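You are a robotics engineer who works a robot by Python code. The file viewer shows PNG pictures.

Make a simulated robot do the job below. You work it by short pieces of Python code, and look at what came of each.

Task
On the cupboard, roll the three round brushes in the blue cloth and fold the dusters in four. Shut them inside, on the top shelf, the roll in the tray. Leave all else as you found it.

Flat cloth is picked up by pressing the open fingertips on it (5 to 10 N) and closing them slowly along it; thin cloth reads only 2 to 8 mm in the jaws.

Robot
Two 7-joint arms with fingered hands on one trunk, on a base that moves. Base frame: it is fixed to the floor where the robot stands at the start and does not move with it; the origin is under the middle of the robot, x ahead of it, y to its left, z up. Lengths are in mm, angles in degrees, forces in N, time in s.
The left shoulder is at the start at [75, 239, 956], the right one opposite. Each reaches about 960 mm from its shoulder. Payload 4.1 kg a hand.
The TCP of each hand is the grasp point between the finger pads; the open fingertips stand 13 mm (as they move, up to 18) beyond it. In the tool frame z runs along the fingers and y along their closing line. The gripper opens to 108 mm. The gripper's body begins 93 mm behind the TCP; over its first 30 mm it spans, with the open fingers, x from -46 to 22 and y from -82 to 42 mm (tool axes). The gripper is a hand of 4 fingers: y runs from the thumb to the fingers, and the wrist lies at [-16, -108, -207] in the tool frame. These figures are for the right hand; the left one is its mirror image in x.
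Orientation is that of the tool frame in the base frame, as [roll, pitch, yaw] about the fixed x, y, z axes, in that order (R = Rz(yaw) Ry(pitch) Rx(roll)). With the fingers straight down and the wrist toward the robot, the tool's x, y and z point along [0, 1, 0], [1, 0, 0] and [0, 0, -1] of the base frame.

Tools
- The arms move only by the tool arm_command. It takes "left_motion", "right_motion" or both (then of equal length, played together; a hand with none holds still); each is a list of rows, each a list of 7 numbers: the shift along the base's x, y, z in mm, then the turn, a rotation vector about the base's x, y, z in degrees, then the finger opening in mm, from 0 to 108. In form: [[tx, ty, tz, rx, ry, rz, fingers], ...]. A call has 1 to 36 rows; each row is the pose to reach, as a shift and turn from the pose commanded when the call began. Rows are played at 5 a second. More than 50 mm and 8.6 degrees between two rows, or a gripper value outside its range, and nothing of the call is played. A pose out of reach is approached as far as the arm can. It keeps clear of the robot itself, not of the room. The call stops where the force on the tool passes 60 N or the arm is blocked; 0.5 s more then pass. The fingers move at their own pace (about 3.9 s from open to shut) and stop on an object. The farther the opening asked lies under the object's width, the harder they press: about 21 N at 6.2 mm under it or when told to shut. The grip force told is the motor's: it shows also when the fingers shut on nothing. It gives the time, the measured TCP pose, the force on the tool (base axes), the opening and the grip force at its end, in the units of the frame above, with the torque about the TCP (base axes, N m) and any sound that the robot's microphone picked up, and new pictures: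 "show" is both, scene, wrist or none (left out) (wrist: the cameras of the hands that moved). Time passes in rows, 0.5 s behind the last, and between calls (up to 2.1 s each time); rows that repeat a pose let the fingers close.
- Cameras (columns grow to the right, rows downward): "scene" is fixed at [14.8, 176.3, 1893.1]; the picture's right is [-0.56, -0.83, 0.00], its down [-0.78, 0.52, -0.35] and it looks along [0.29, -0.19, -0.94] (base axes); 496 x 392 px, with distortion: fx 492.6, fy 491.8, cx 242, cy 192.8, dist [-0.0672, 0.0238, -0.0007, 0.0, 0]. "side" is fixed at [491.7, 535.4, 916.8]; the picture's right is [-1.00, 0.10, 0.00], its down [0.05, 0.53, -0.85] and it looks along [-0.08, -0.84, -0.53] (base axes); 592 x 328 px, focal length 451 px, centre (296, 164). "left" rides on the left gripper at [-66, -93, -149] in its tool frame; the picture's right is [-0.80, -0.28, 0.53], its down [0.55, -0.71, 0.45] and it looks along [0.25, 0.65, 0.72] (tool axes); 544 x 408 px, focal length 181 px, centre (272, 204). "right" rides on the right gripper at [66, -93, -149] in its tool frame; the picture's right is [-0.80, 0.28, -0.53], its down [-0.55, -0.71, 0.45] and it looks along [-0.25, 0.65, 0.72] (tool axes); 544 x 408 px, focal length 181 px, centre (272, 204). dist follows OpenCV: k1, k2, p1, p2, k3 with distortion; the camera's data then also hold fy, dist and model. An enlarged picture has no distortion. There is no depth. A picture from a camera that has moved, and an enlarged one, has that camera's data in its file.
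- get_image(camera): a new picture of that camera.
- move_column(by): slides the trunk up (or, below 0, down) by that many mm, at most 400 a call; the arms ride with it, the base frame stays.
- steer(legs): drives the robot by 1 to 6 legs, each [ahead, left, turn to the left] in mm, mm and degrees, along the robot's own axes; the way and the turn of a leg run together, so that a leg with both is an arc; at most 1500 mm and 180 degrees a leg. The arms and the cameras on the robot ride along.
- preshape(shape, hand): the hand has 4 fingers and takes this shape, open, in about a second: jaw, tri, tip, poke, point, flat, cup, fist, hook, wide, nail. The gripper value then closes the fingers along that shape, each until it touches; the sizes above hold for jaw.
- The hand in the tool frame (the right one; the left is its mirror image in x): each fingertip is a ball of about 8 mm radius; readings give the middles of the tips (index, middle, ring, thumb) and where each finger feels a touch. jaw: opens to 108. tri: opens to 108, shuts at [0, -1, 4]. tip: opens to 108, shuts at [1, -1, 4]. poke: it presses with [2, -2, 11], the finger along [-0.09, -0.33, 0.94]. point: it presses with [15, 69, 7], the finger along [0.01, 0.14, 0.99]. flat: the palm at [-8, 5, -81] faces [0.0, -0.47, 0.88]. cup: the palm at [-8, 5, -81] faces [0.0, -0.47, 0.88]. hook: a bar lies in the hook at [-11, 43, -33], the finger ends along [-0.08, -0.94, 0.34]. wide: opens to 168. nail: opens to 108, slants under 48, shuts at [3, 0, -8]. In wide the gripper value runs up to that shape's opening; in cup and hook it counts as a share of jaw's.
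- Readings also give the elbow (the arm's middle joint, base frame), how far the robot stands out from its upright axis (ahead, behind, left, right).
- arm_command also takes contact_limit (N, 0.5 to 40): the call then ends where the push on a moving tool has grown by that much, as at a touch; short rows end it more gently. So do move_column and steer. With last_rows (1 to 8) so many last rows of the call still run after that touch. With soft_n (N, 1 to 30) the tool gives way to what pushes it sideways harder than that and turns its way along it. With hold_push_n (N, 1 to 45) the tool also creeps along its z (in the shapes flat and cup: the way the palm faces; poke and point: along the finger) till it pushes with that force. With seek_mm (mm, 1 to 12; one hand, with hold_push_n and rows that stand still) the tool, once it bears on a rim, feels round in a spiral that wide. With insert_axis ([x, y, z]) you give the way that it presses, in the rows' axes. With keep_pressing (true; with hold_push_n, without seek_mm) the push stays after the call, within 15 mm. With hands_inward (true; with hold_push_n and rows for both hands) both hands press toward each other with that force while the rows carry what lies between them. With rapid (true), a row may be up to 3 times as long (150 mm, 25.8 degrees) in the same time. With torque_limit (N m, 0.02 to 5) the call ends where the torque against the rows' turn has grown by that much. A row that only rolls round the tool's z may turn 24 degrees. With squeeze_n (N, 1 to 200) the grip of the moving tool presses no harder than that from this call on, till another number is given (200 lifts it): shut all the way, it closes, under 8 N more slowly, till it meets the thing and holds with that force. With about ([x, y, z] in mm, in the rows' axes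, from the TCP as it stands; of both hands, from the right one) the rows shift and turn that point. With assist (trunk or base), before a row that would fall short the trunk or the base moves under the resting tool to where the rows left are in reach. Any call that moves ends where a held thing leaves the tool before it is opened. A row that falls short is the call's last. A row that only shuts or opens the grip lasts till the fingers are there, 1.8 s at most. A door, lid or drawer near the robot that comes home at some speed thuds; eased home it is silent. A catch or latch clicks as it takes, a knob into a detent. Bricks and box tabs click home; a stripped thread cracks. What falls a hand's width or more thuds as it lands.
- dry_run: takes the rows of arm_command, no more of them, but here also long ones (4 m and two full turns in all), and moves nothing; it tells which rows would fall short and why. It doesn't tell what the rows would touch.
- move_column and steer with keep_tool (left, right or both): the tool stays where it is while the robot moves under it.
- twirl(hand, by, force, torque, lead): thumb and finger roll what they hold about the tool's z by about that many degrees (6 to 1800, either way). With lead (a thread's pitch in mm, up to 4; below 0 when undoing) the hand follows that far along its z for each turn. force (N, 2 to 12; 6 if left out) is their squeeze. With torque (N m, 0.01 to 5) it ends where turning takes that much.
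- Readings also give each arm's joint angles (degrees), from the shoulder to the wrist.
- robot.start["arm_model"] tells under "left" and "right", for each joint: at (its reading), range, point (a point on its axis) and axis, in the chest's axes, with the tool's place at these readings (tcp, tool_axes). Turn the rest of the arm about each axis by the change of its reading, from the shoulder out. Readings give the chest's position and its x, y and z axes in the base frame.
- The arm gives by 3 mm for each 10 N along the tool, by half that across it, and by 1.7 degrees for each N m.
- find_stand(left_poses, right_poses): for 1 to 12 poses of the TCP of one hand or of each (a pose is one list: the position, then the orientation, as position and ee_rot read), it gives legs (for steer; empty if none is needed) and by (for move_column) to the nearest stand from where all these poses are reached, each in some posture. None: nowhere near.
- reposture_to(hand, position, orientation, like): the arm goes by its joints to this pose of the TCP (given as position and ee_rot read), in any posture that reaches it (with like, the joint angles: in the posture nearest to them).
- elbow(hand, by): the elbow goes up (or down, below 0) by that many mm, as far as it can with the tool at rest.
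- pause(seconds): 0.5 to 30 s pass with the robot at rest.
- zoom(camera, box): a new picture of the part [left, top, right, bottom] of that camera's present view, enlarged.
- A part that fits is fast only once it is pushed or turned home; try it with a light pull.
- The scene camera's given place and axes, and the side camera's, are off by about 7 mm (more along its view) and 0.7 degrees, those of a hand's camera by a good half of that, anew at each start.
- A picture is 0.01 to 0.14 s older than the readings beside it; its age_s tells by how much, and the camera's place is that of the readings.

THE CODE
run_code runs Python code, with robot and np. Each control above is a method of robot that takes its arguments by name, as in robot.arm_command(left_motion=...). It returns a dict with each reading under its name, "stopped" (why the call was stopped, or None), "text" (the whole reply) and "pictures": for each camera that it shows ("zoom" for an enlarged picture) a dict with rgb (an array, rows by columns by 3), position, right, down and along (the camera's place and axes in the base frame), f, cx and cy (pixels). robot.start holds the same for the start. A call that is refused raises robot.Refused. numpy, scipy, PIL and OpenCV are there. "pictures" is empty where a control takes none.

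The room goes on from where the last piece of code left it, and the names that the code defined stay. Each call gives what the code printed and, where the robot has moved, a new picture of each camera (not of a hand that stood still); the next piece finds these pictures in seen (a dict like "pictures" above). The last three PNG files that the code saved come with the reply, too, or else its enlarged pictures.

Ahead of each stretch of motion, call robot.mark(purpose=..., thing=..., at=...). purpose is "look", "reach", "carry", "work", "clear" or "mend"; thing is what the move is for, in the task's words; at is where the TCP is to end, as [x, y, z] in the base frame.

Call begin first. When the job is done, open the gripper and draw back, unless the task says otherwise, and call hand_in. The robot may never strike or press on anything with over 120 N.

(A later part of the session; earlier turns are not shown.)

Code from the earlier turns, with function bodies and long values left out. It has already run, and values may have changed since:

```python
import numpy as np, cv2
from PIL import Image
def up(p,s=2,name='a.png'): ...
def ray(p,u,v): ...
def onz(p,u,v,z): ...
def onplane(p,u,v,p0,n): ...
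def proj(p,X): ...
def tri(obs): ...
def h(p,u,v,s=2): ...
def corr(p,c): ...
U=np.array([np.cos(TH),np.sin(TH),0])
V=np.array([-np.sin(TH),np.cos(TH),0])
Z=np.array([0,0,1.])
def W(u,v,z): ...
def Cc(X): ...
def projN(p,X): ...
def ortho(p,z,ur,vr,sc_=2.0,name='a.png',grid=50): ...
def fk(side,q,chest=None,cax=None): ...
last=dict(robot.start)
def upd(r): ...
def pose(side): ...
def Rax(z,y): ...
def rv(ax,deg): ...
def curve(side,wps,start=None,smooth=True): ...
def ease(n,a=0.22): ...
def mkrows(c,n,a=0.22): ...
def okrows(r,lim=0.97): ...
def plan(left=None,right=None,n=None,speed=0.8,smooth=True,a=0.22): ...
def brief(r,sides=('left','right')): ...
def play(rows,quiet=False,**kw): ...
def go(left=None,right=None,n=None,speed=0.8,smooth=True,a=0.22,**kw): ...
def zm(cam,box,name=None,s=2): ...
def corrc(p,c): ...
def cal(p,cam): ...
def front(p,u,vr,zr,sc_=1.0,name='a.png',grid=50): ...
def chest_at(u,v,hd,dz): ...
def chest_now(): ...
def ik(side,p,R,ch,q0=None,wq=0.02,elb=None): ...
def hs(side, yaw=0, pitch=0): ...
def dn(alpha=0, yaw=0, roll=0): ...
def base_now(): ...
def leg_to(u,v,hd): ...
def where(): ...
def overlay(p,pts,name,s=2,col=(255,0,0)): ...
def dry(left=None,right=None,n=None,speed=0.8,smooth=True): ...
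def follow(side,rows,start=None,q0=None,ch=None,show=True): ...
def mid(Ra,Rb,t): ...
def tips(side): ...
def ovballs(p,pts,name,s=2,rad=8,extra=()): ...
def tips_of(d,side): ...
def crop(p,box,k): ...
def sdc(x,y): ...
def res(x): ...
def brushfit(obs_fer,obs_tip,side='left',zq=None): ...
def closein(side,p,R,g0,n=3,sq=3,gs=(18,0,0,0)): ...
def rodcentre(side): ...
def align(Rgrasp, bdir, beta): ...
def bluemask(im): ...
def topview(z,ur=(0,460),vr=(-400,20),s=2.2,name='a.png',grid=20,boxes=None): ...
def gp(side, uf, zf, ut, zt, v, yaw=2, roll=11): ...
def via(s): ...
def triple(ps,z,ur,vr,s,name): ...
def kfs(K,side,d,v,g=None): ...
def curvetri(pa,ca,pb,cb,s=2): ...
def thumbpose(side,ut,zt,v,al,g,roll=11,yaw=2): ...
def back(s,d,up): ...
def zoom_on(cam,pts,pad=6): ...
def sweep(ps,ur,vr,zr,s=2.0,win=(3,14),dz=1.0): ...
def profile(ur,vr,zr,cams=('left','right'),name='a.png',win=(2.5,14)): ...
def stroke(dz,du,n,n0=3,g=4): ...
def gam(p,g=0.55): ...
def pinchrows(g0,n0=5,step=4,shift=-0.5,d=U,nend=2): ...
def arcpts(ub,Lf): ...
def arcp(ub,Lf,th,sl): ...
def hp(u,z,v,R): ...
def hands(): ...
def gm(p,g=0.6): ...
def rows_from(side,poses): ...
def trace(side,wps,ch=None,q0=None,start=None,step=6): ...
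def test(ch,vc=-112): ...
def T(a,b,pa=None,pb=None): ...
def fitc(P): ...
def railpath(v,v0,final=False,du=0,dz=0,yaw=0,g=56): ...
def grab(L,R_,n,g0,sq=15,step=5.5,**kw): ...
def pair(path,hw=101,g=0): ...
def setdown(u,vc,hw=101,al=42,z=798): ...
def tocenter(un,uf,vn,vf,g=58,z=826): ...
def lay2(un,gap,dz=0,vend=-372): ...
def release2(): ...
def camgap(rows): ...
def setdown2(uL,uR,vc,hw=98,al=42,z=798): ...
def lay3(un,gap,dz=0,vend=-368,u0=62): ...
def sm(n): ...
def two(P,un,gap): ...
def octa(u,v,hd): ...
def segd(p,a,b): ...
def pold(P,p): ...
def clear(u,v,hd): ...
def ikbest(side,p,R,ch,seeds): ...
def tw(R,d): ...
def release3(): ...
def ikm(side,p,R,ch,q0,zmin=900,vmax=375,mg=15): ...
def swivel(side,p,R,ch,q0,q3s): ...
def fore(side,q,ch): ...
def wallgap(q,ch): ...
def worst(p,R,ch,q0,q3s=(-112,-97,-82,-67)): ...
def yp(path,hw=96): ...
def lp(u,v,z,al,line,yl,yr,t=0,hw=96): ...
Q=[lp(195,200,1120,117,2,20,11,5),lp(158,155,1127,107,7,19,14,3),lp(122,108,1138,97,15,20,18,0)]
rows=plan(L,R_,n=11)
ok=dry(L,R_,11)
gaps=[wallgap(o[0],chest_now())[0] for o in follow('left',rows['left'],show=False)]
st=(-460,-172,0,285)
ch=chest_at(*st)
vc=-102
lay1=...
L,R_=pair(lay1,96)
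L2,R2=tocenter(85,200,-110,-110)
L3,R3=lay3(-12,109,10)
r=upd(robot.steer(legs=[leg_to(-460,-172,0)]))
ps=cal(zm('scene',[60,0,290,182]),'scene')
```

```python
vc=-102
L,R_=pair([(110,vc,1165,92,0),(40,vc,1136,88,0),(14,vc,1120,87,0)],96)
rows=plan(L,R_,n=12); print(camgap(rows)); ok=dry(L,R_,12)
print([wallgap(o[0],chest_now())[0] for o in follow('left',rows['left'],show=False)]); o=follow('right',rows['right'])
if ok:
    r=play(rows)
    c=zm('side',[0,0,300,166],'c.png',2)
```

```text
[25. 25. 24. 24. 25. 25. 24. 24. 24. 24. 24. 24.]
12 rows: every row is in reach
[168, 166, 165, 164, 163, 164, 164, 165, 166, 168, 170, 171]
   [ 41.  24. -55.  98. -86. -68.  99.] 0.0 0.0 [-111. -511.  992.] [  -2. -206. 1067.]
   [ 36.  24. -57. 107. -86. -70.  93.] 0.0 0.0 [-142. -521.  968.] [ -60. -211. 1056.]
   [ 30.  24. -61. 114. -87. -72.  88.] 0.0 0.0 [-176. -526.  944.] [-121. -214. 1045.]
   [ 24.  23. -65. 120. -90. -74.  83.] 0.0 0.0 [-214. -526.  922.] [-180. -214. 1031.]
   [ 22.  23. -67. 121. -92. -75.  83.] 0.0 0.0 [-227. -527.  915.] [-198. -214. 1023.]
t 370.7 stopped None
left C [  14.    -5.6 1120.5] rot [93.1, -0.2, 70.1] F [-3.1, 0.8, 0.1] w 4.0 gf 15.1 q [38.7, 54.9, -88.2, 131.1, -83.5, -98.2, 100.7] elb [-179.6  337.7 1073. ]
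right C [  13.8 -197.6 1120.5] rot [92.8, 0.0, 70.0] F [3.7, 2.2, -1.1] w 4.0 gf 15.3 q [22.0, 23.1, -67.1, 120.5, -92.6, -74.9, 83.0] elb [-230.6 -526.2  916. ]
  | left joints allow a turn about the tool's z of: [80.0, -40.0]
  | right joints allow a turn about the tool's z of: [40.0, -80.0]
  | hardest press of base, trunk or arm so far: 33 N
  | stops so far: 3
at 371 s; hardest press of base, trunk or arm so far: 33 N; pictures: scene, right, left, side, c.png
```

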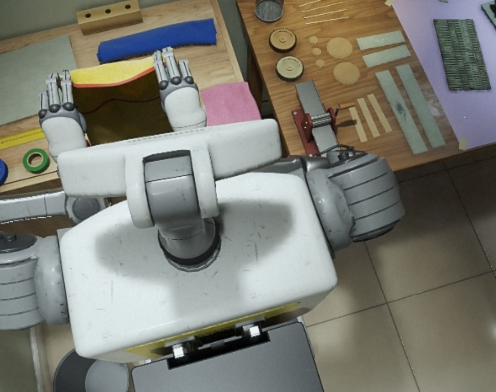

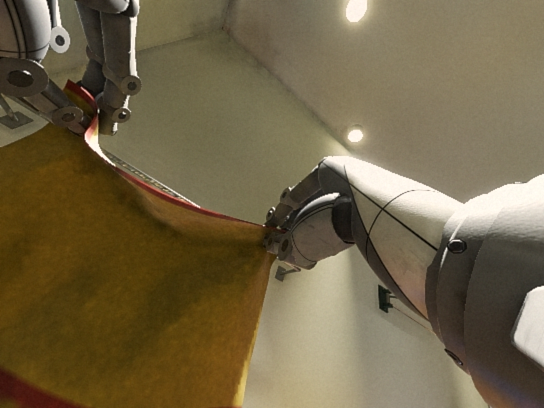

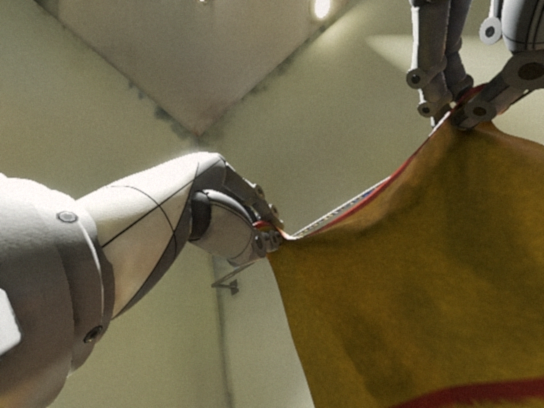

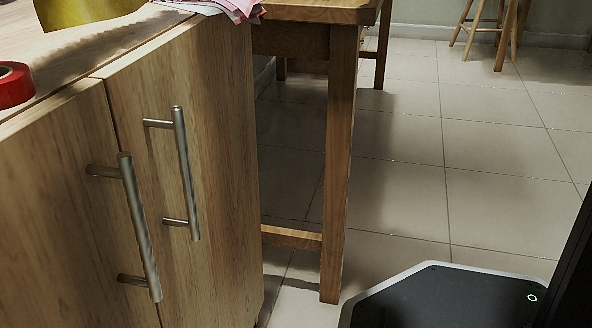

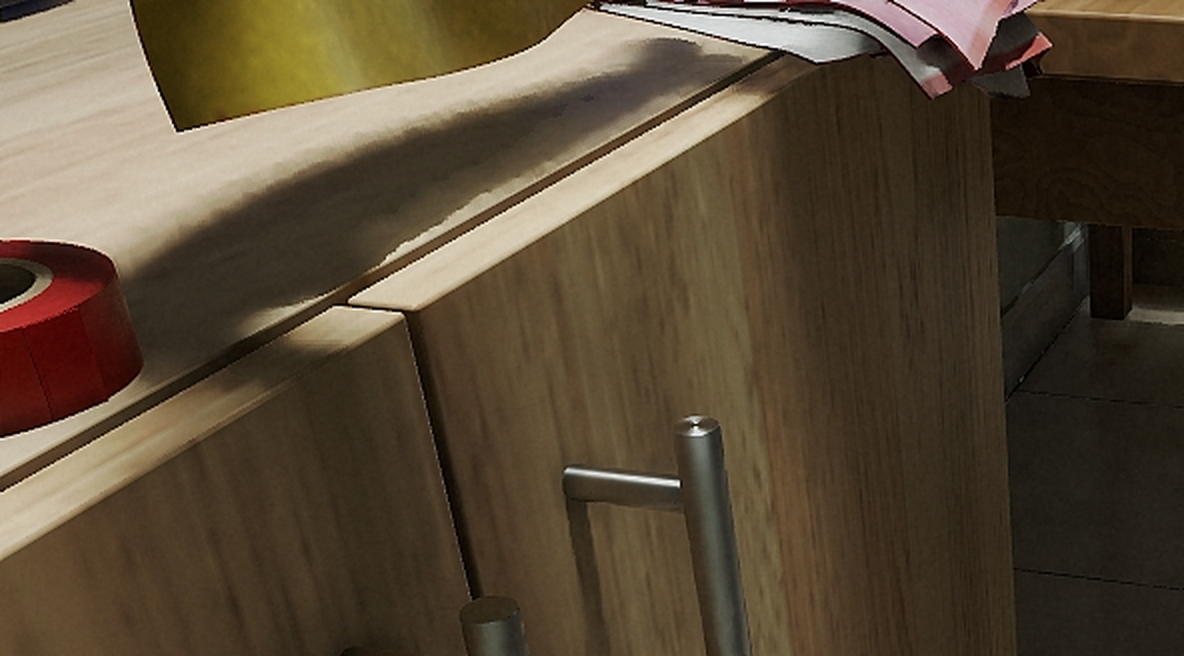

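```python
cs=cal(c,'side')
for (x,y),vs in (((178,131),(25,15,5)),((350,92),(-50,-65,-80)),((500,58),(-130,-150)),((590,5),(-215,-230))):
    print([Cc(onplane(*h(cs,x,y),W(0,v,0),V)).round() for v in vs])
ps=cal(zm('scene',[20,30,260,218]),'scene'); up(ps,2,'a.png')
ortho(ps,790,(-60,300),(-420,100),2,'b.png',20);
```

```text
[array([ 14.,  25., 823.]), array([ 23.,  15., 819.]), array([ 33.,   5., 816.])]
[array([ 33., -50., 810.]), array([ 45., -65., 806.]), array([ 56., -80., 801.])]
[array([  45., -130.,  799.]), array([  59., -150.,  793.])]
[array([  67., -215.,  794.]), array([  76., -230.,  791.])]
at 373 s; hardest press of base, trunk or arm so far: 33 N; pictures: a.png, b.png
```

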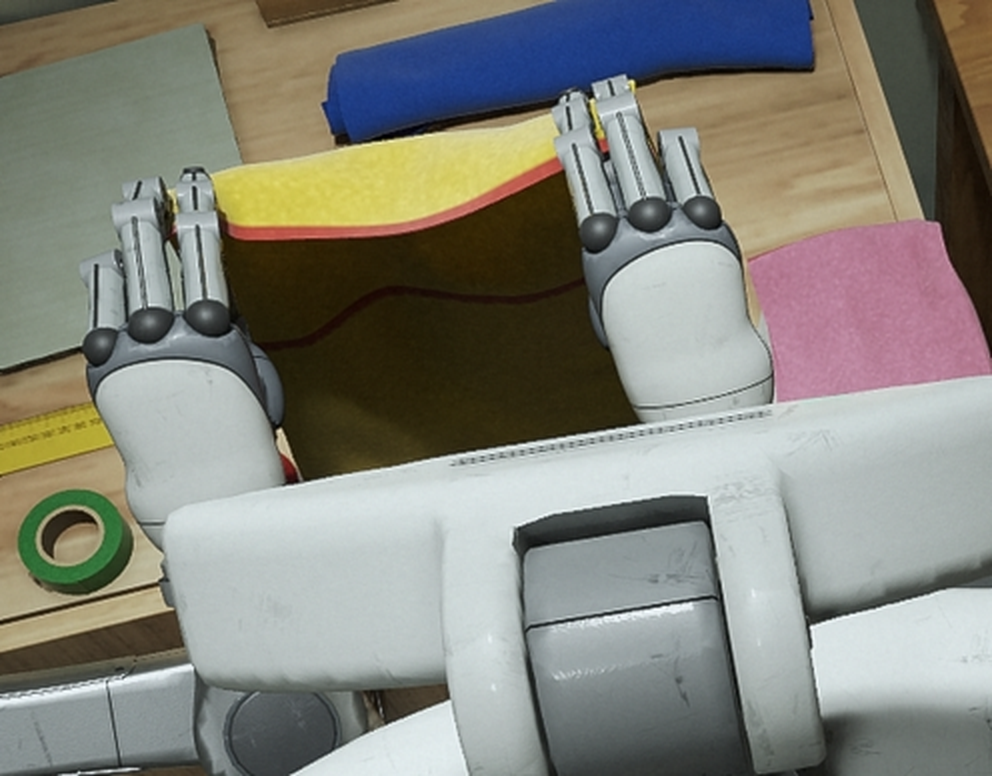

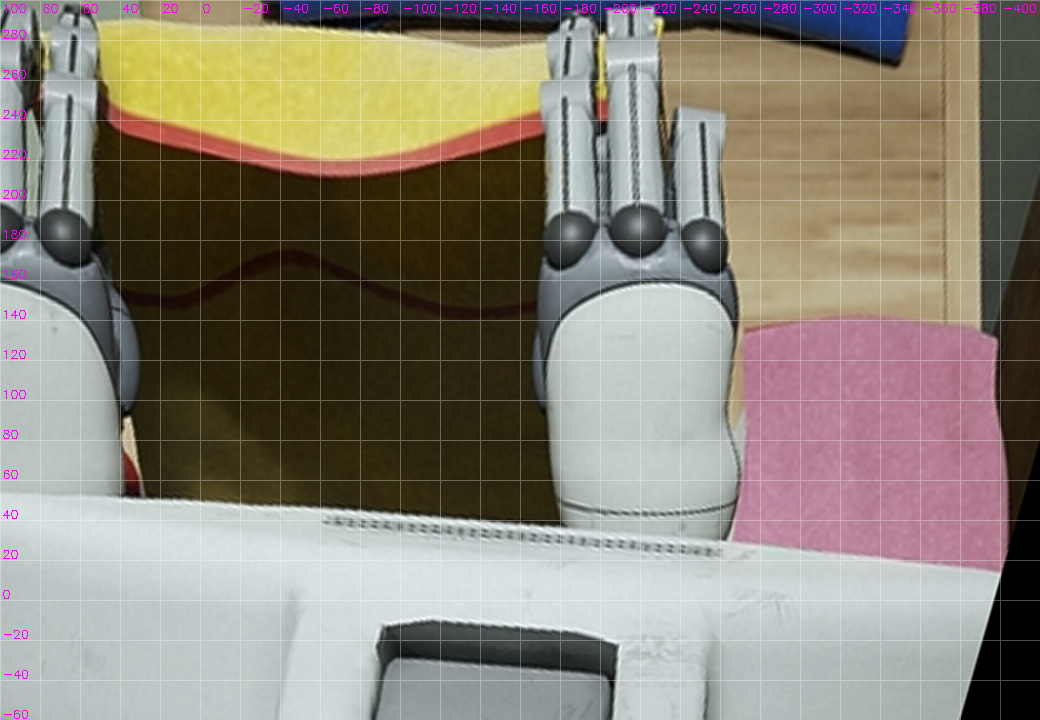

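```python
vc=-103
lay1=[(20,vc,1096,85,0),(46,vc,1079,82,0),(110,vc,1032,72,0),(205,vc,965,58,0),(301,vc,898,46,0),(264,vc,884,45,0),(212,vc,859,43,0),(166,vc,838,42,0)]
L,R_=pair(lay1,97); rows=plan(L,R_,n=28); print(camgap(rows)); ok=dry(L,R_,28)
if ok:
    robot.mark(purpose='work',thing='yellow duster, first fold',at=W(86,-6,798).tolist())
    r=play(rows)
    pl,pr=hands()
    ps=cal(zm('scene',[60,20,290,200]),'scene')
    triple([pl,pr,ps],783,(-40,340),(-420,60),1.6,'a.png')
    c=zm('side',[0,0,300,166],'c.png',2)
```

```text
[25. 25. 26. 26. 26. 26. 26. 26. 26. 26. 26. 26. 26. 26. 26. 26. 26. 26.
 26. 26. 26. 26. 26. 26. 26. 26. 26. 26.]
28 rows: every row is in reach
t 378.6 stopped None
left C [166.1  -6.6 837.3] rot [137.6, -0.1, 70.4] F [-2.7, -1.2, -2.5] w 1.3 gf 15.1 q [40.0, 47.2, -88.9, 101.7, -41.7, -72.4, 118.3] elb [-158.4  299.7 1046. ]
right C [ 166.1 -200.5  837.2] rot [138.4, 0.0, 70.3] F [1.5, 0.8, 1.8] w 2.6 gf 15.3 q [21.7, 19.0, -60.2, 92.3, -51.6, -62.5, 88.8] elb [-229.9 -501.5  909. ]
  | left joints allow a turn about the tool's z of: [310.0, -50.0]
  | right joints allow a turn about the tool's z of: [40.0, -150.0]
  | hardest press of base, trunk or arm so far: 33 N
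  | stops so far: 3
at 379 s; hardest press of base, trunk or arm so far: 33 N; pictures: scene, right, left, side, a.png, c.png
```

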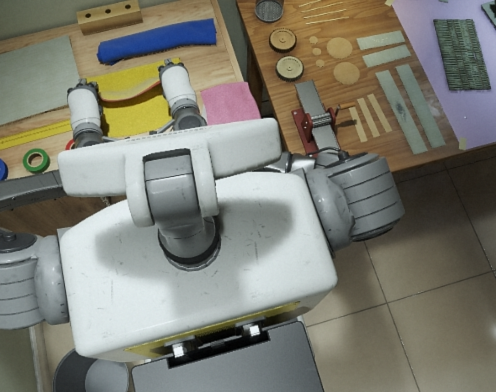

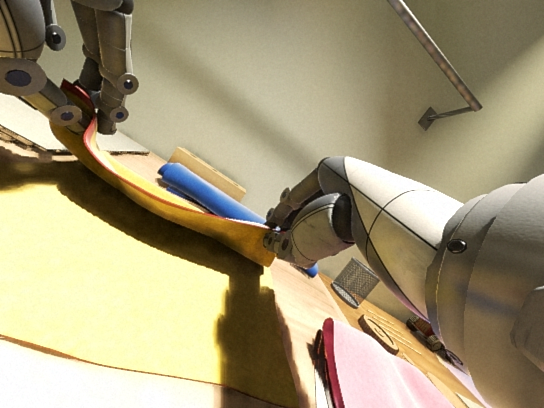

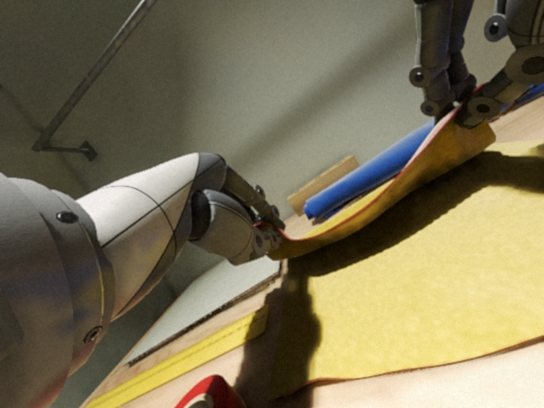

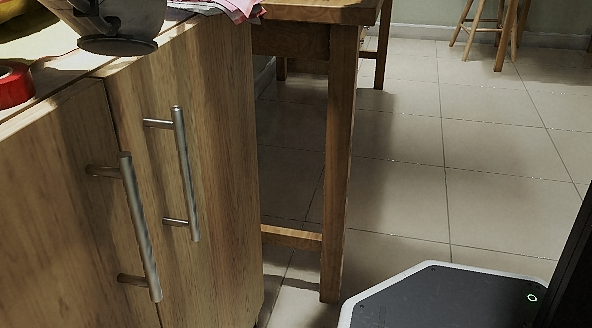

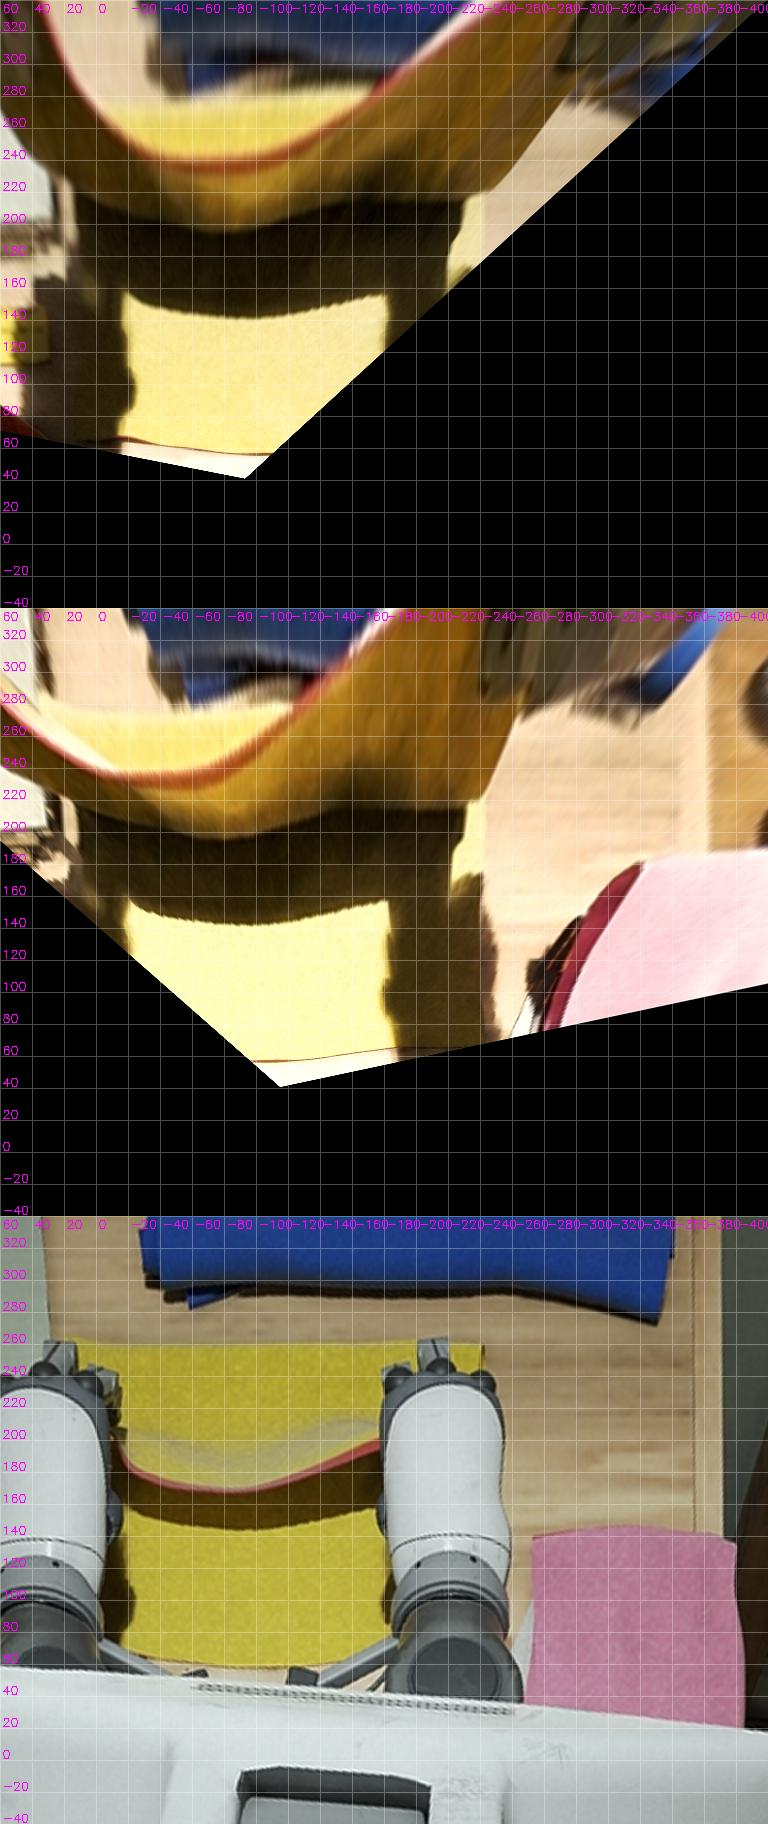

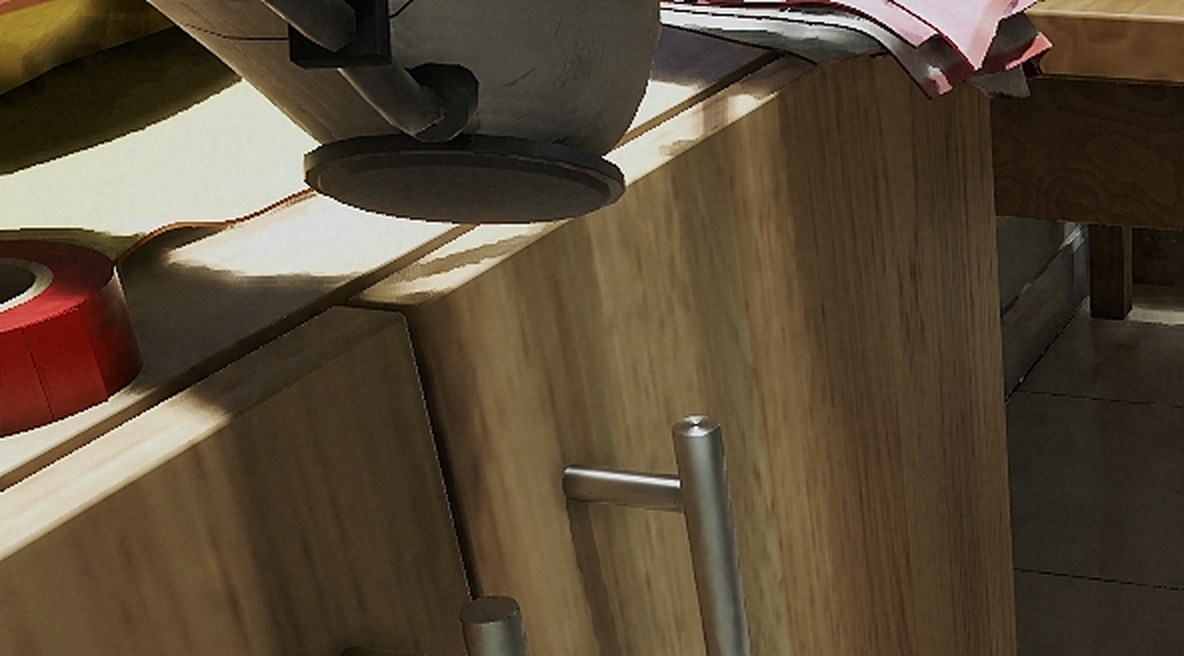

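```python
r=setdown2(85,88,-116,101)
pl,pr=hands()
triple([pl,pr],785,(-40,340),(-420,60),1.6,'a.png')
topview(785,(20,380),(-400,60),2.2,'c.png');
a=zm('left',[270,120,510,290]); b=zm('right',[20,120,290,290])
Image.fromarray(np.vstack([a['rgb'],b['rgb']])).resize((1088,1400),Image.BICUBIC).save('b.png')
```

```text
t 382.5 stopped None
left C [ 29.4 -15.2 834.3] rot [138.3, 0.4, 69.8] F [-2.9, -0.5, -1.3] w 32.7 gf 0.1 q [30.3, 49.0, -94.2, 116.4, -51.7, -85.6, 113.7] elb [-214.6  319.8 1017. ]
right C [  32.9 -217.   834.6] rot [138.0, 0.2, 70.3] F [1.2, 2.3, -1.3] w 31.4 gf 0.1 q [8.7, 23.6, -66.8, 107.6, -62.0, -70.3, 87.2] elb [-319.8 -538.3  890. ]
  | left joints allow a turn about the tool's z of: [130.0, -50.0]
  | right joints allow a turn about the tool's z of: [40.0, -190.0]
  | hardest press of base, trunk or arm so far: 33 N
  | stops so far: 3
at 382 s; hardest press of base, trunk or arm so far: 33 N; pictures: scene, right, left, side, a.png, c.png, b.png
```

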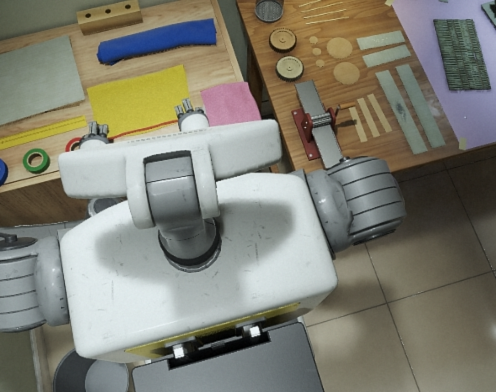

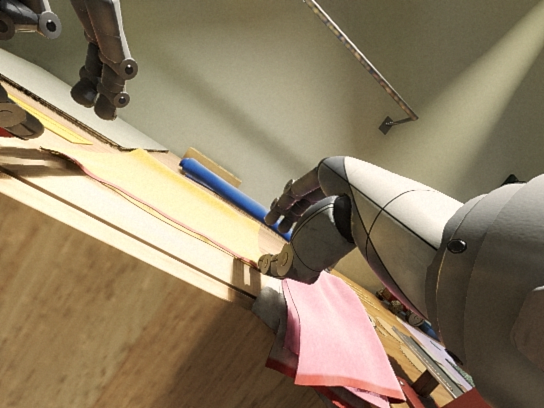

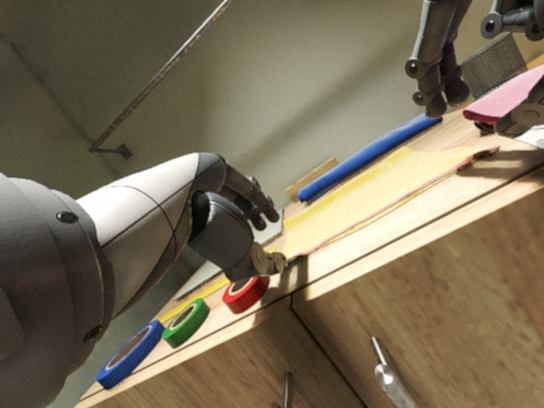

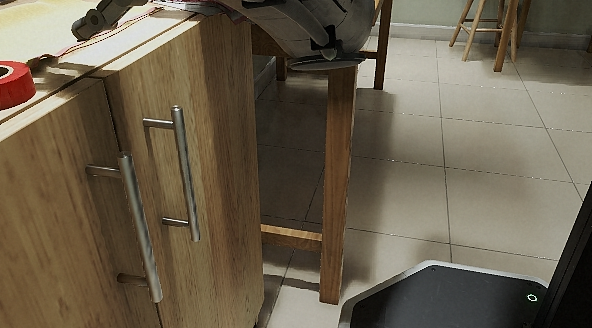

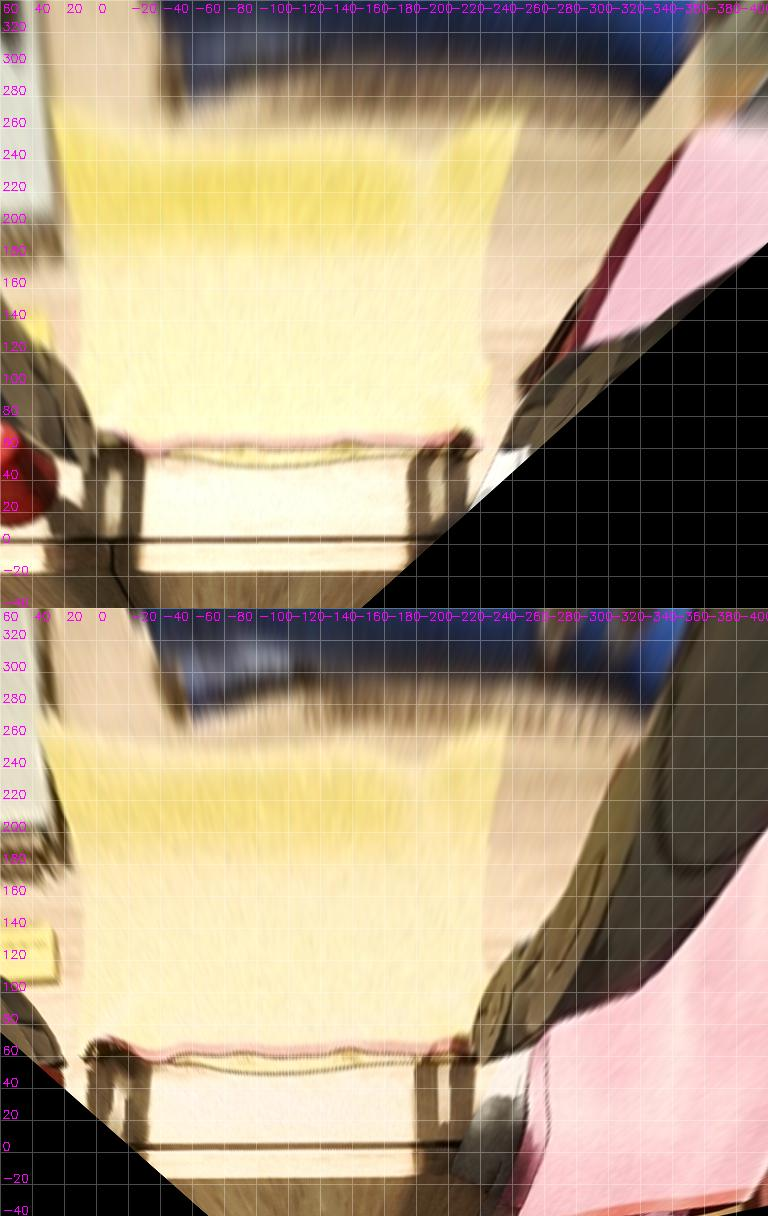

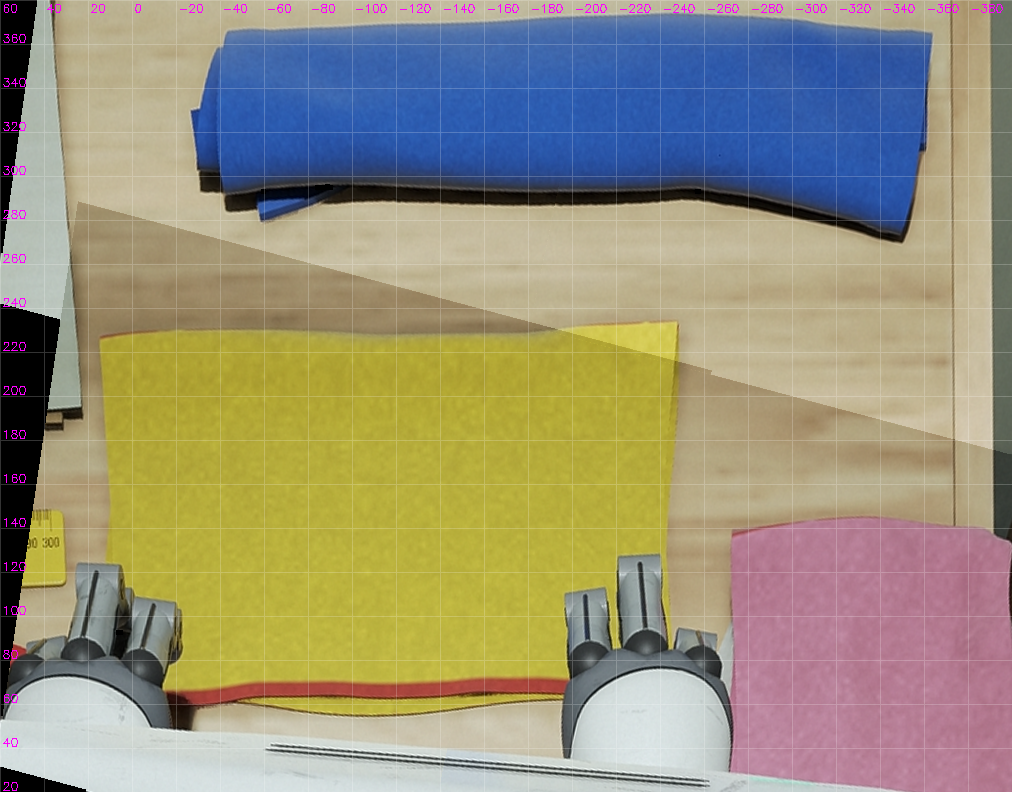

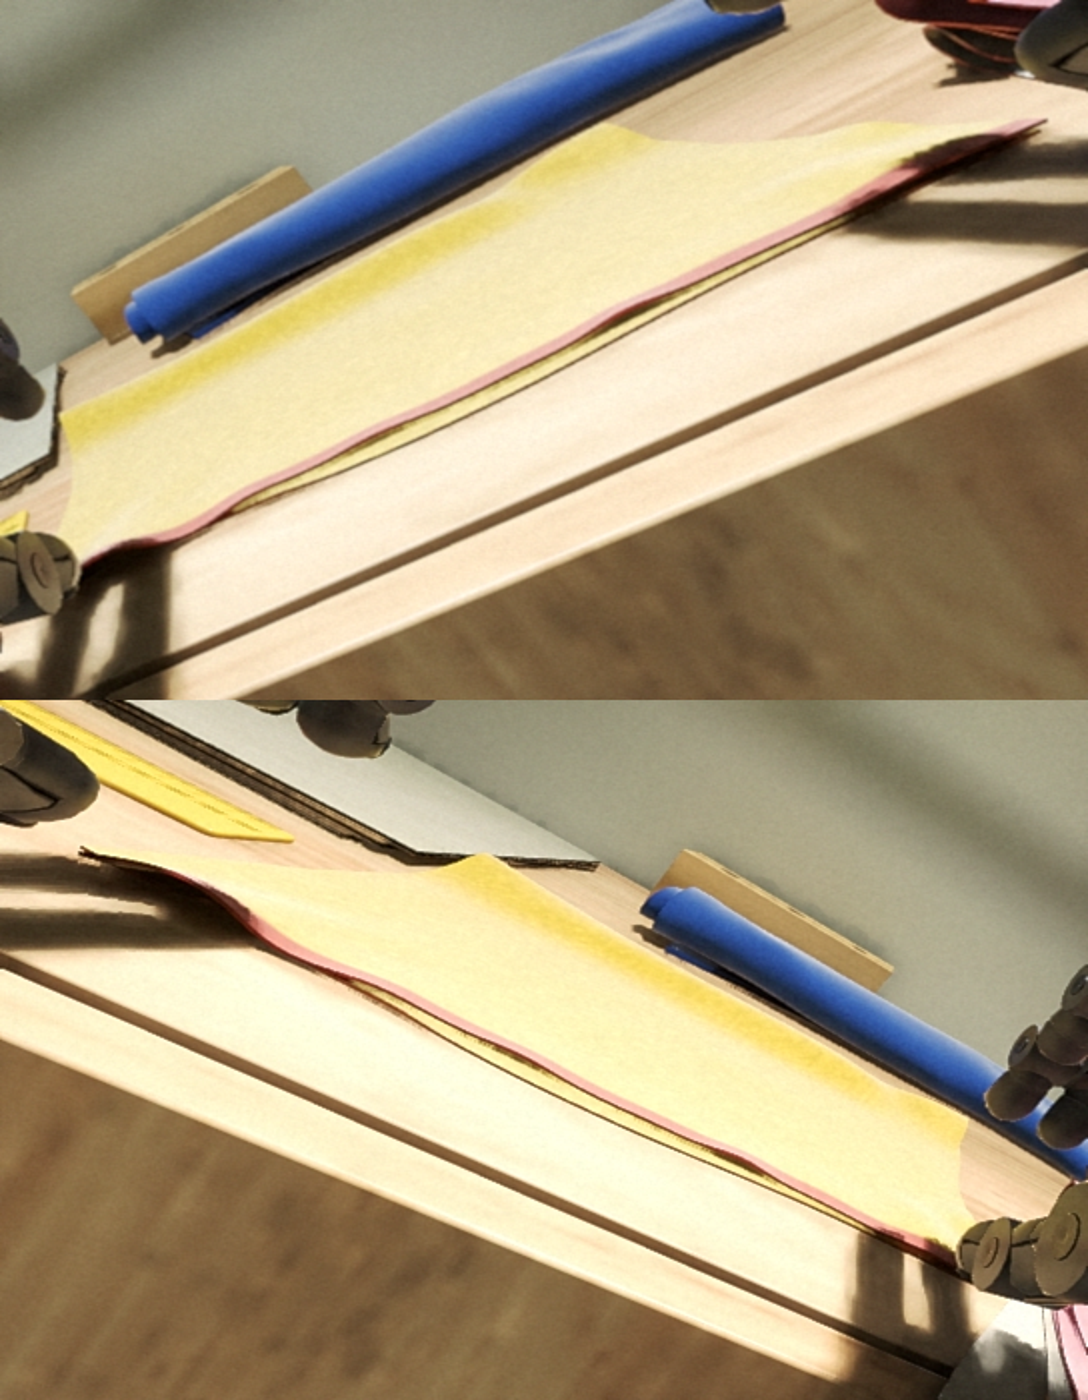

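```python
L,R_=tocenter(85,201,-117,-116)
rows=plan(L,R_,n=16); print(camgap(rows)); ok=dry(L,R_,16)
o=follow('right',rows['right']); print([wallgap(o[0],chest_now())[0] for o in follow('left',rows['left'],show=False)])
if ok:
    robot.mark(purpose='reach',thing='yellow duster, middle line for the second fold',at=W(85,-117,796).tolist())
    r=play(rows)
    pl,pr=hands()
    triple([pl,pr],785,(-40,340),(-420,40),1.6,'a.png')
```

```text
[ 47.  66.  92. 114. 108.  88.  69.  52.  40.  36.  30.  19.  22.  23.
  24.  27.]
16 rows: every row is in reach
   [ 10.  25. -66. 110. -57. -69.  84.] 0.0 0.0 [-307. -543.  894.] [-173. -241.  930.]
   [ 24.  32. -64. 118. -22. -65.  69.] 0.0 0.0 [-216. -580.  946.] [ -82. -279. 1011.]
   [ 40.  39. -68. 113.   7. -50.  56.] 0.0 0.0 [-135. -604. 1024.] [  12. -299. 1038.]
   [ 60.  41. -81. 103.  42. -33.  34.] 0.0 0.0 [ -57. -583. 1125.] [ 107. -291. 1057.]
   [ 72.  32. -85.  85.  88. -34. -15.] 0.0 0.0 [ -11. -503. 1170.] [ 187. -244. 1059.]
   [ 70.  24. -79.  72. 100. -45. -40.] 0.0 0.0 [  -9. -458. 1144.] [ 217. -224. 1033.]
   [ 70.  24. -79.  72. 100. -45. -40.] 0.0 0.0 [  -9. -458. 1144.] [ 217. -224. 1033.]
[162, 150, 137, 127, 122, 120, 122, 128, 138, 154, 174, 198, 224, 245, 255, 258]
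t 386.8 stopped None
left C [  85.5 -116.8  825.5] rot [179.7, 0.0, -19.9] F [-0.1, -0.9, 1.4] w 57.1 gf 0.0 q [86.3, 42.7, -127.5, 96.3, -0.4, 12.0, 71.9] elb [ -20.   208.3 1267. ]
right C [ 201.4 -116.4  826.1] rot [179.9, -0.1, 159.6] F [0.6, 0.0, 0.7] w 56.8 gf 0.1 q [73.5, 25.0, -84.8, 73.1, 104.8, -40.5, -39.7] elb [  -4.8 -459.4 1166. ]
  | left joints allow a turn about the tool's z of: [80.0, -170.0]
  | right joints allow a turn about the tool's z of: [10.0, -30.0]
  | hardest press of base, trunk or arm so far: 33 N
  | stops so far: 3
at 387 s; hardest press of base, trunk or arm so far: 33 N; pictures: scene, right, left, side, a.png
```

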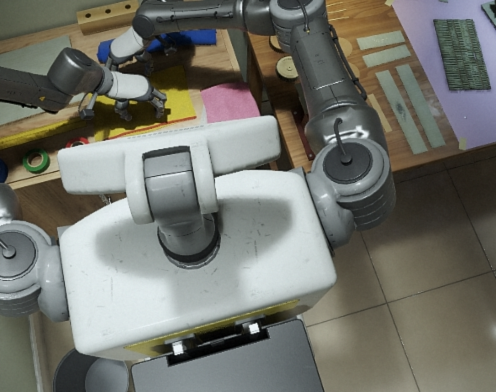

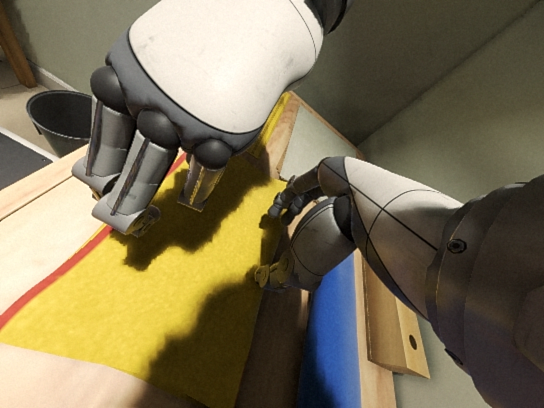

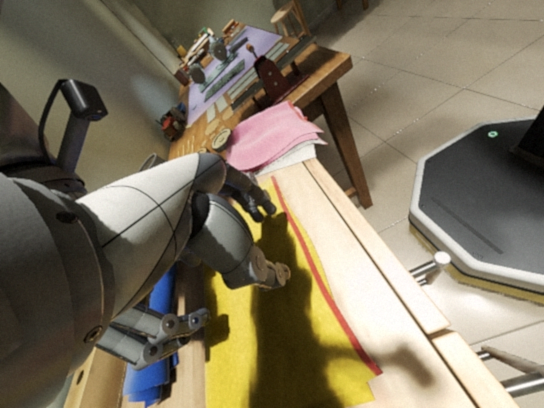

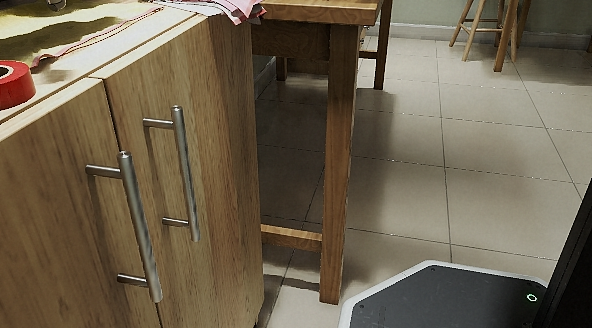

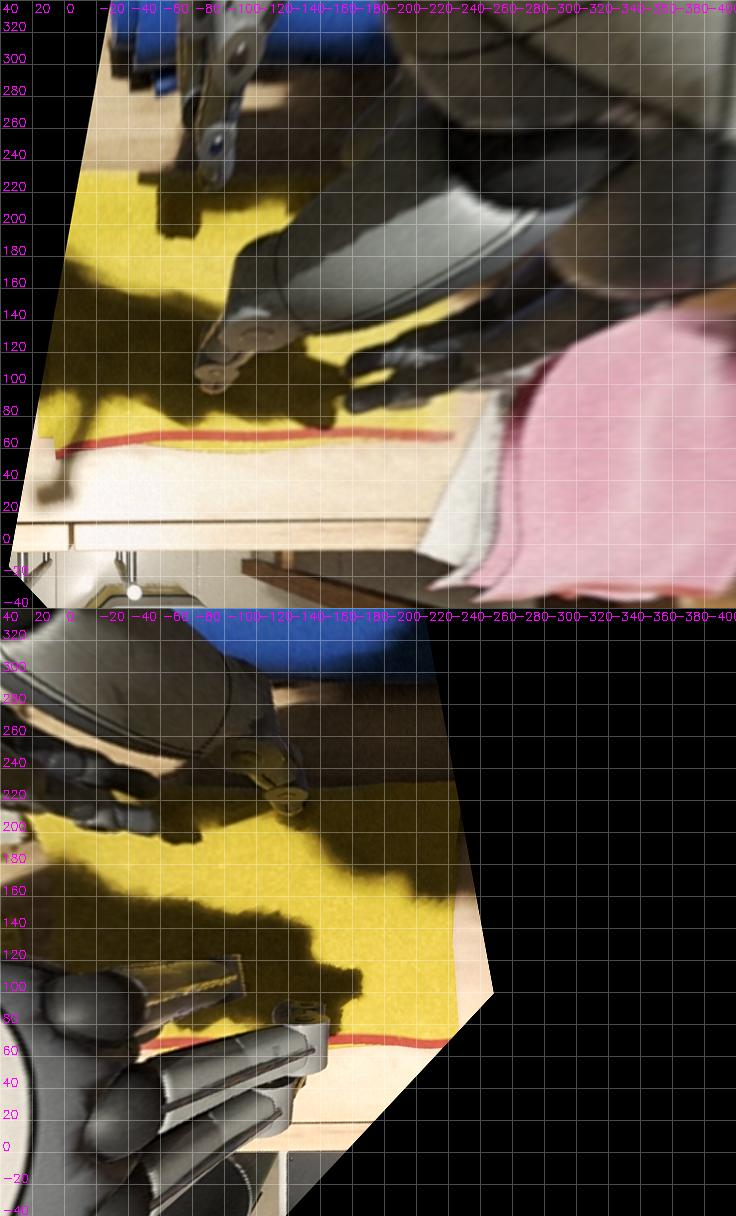

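```python
r=go([(W(87,-118,796.5),dn(0,-90,0),58)],[(W(202,-116,796.5),dn(0,90,0),58)],n=4)
pr_=pinchrows(58,5,4,0,U,2)
r=play({'left':pr_,'right':pr_},hold_push_n=6.5,squeeze_n=18)
a=zm('left',[170,130,400,400]); b=zm('right',[0,130,320,400])
Image.fromarray(np.hstack([a['rgb'],b['rgb']])).resize((1632,612),Image.BICUBIC).save('a.png')
```

```text
t 388.0 stopped None
left C [  87.6 -117.8  796.9] rot [-179.8, -0.1, -19.9] F [-0.7, -0.2, 1.5] w 57.1 gf 0.0 q [83.2, 40.6, -127.0, 92.9, -0.3, 11.8, 70.6] elb [ -17.6  201.7 1243. ]
right C [ 202.8 -115.6  795.9] rot [-180.0, 0.1, 160.2] F [-0.5, 0.1, 1.6] w 56.8 gf 0.0 q [71.6, 22.3, -85.2, 68.4, 105.8, -40.1, -44.0] elb [  -8.3 -446.8 1147. ]
  | left joints allow a turn about the tool's z of: [80.0, -170.0]
  | right joints allow a turn about the tool's z of: [10.0, -30.0]
  | hardest press of base, trunk or arm so far: 33 N
  | stops so far: 3
t 395.3 stopped None
left C [  87.8 -118.4  794.8] rot [180.0, -0.3, -19.9] F [0.5, -2.5, 9.3] w 7.3 gf 17.9 q [82.6, 40.5, -126.7, 92.3, -0.3, 11.9, 70.2] elb [ -17.6  201.7 1239. ]
right C [ 202.1 -115.1  794.1] rot [179.9, 0.2, 160.2] F [0.0, 0.3, 7.5] w 9.2 gf 18.2 q [71.1, 22.0, -84.7, 67.7, 105.6, -40.3, -44.5] elb [  -9.  -444.9 1144. ]
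  | left_mean force: [0.12, -1.61, 6.1]
  | right_mean force: [-0.22, -0.63, 6.05]
  | left joints allow a turn about the tool's z of: [80.0, -170.0]
  | right joints allow a turn about the tool's z of: [10.0, -30.0]
  | hardest press of base, trunk or arm so far: 33 N
  | stops so far: 3
at 395 s; hardest press of base, trunk or arm so far: 33 N; pictures: scene, right, left, side, a.png
```

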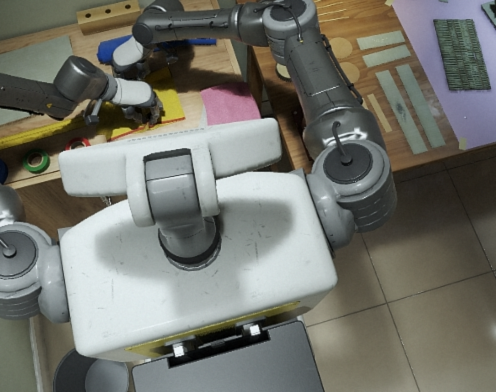

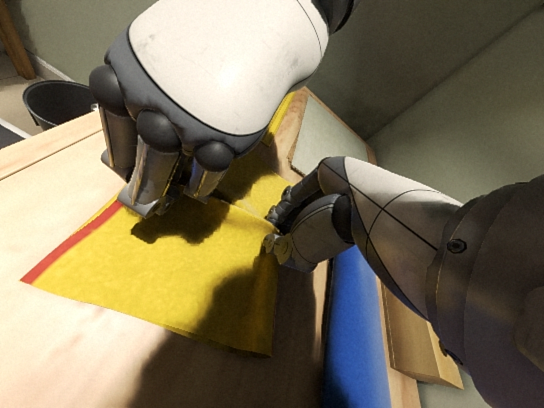

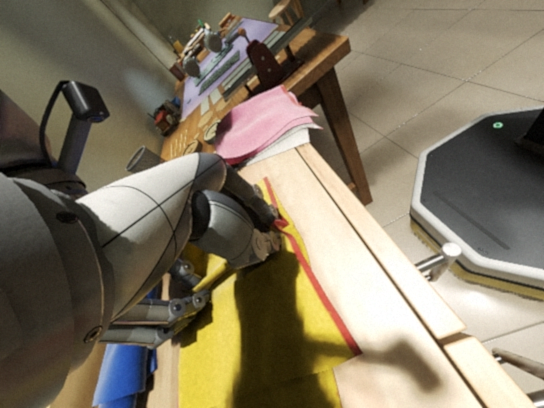

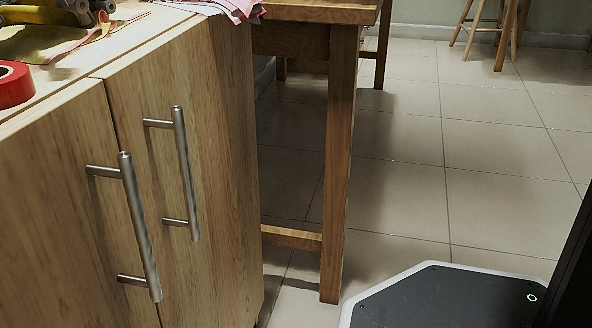

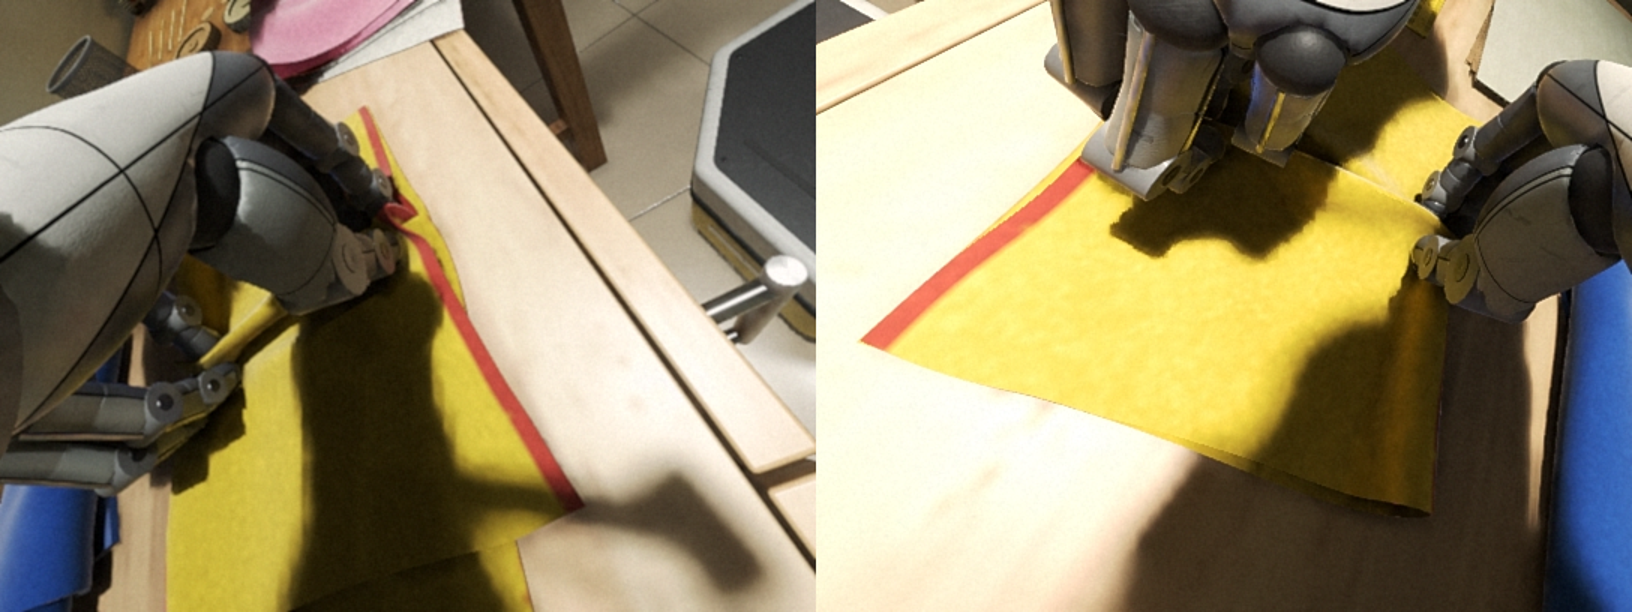

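```python
c=zm('side',[20,0,160,78],'c.png',2); a=zm('left',[240,180,340,255],'a.png',2)
pl,pr=hands(); triple([pl,pr],784,(20,260),(-280,60),2.4,'b.png')
```

```text
at 395 s; hardest press of base, trunk or arm so far: 33 N; pictures: c.png, a.png, b.png
```

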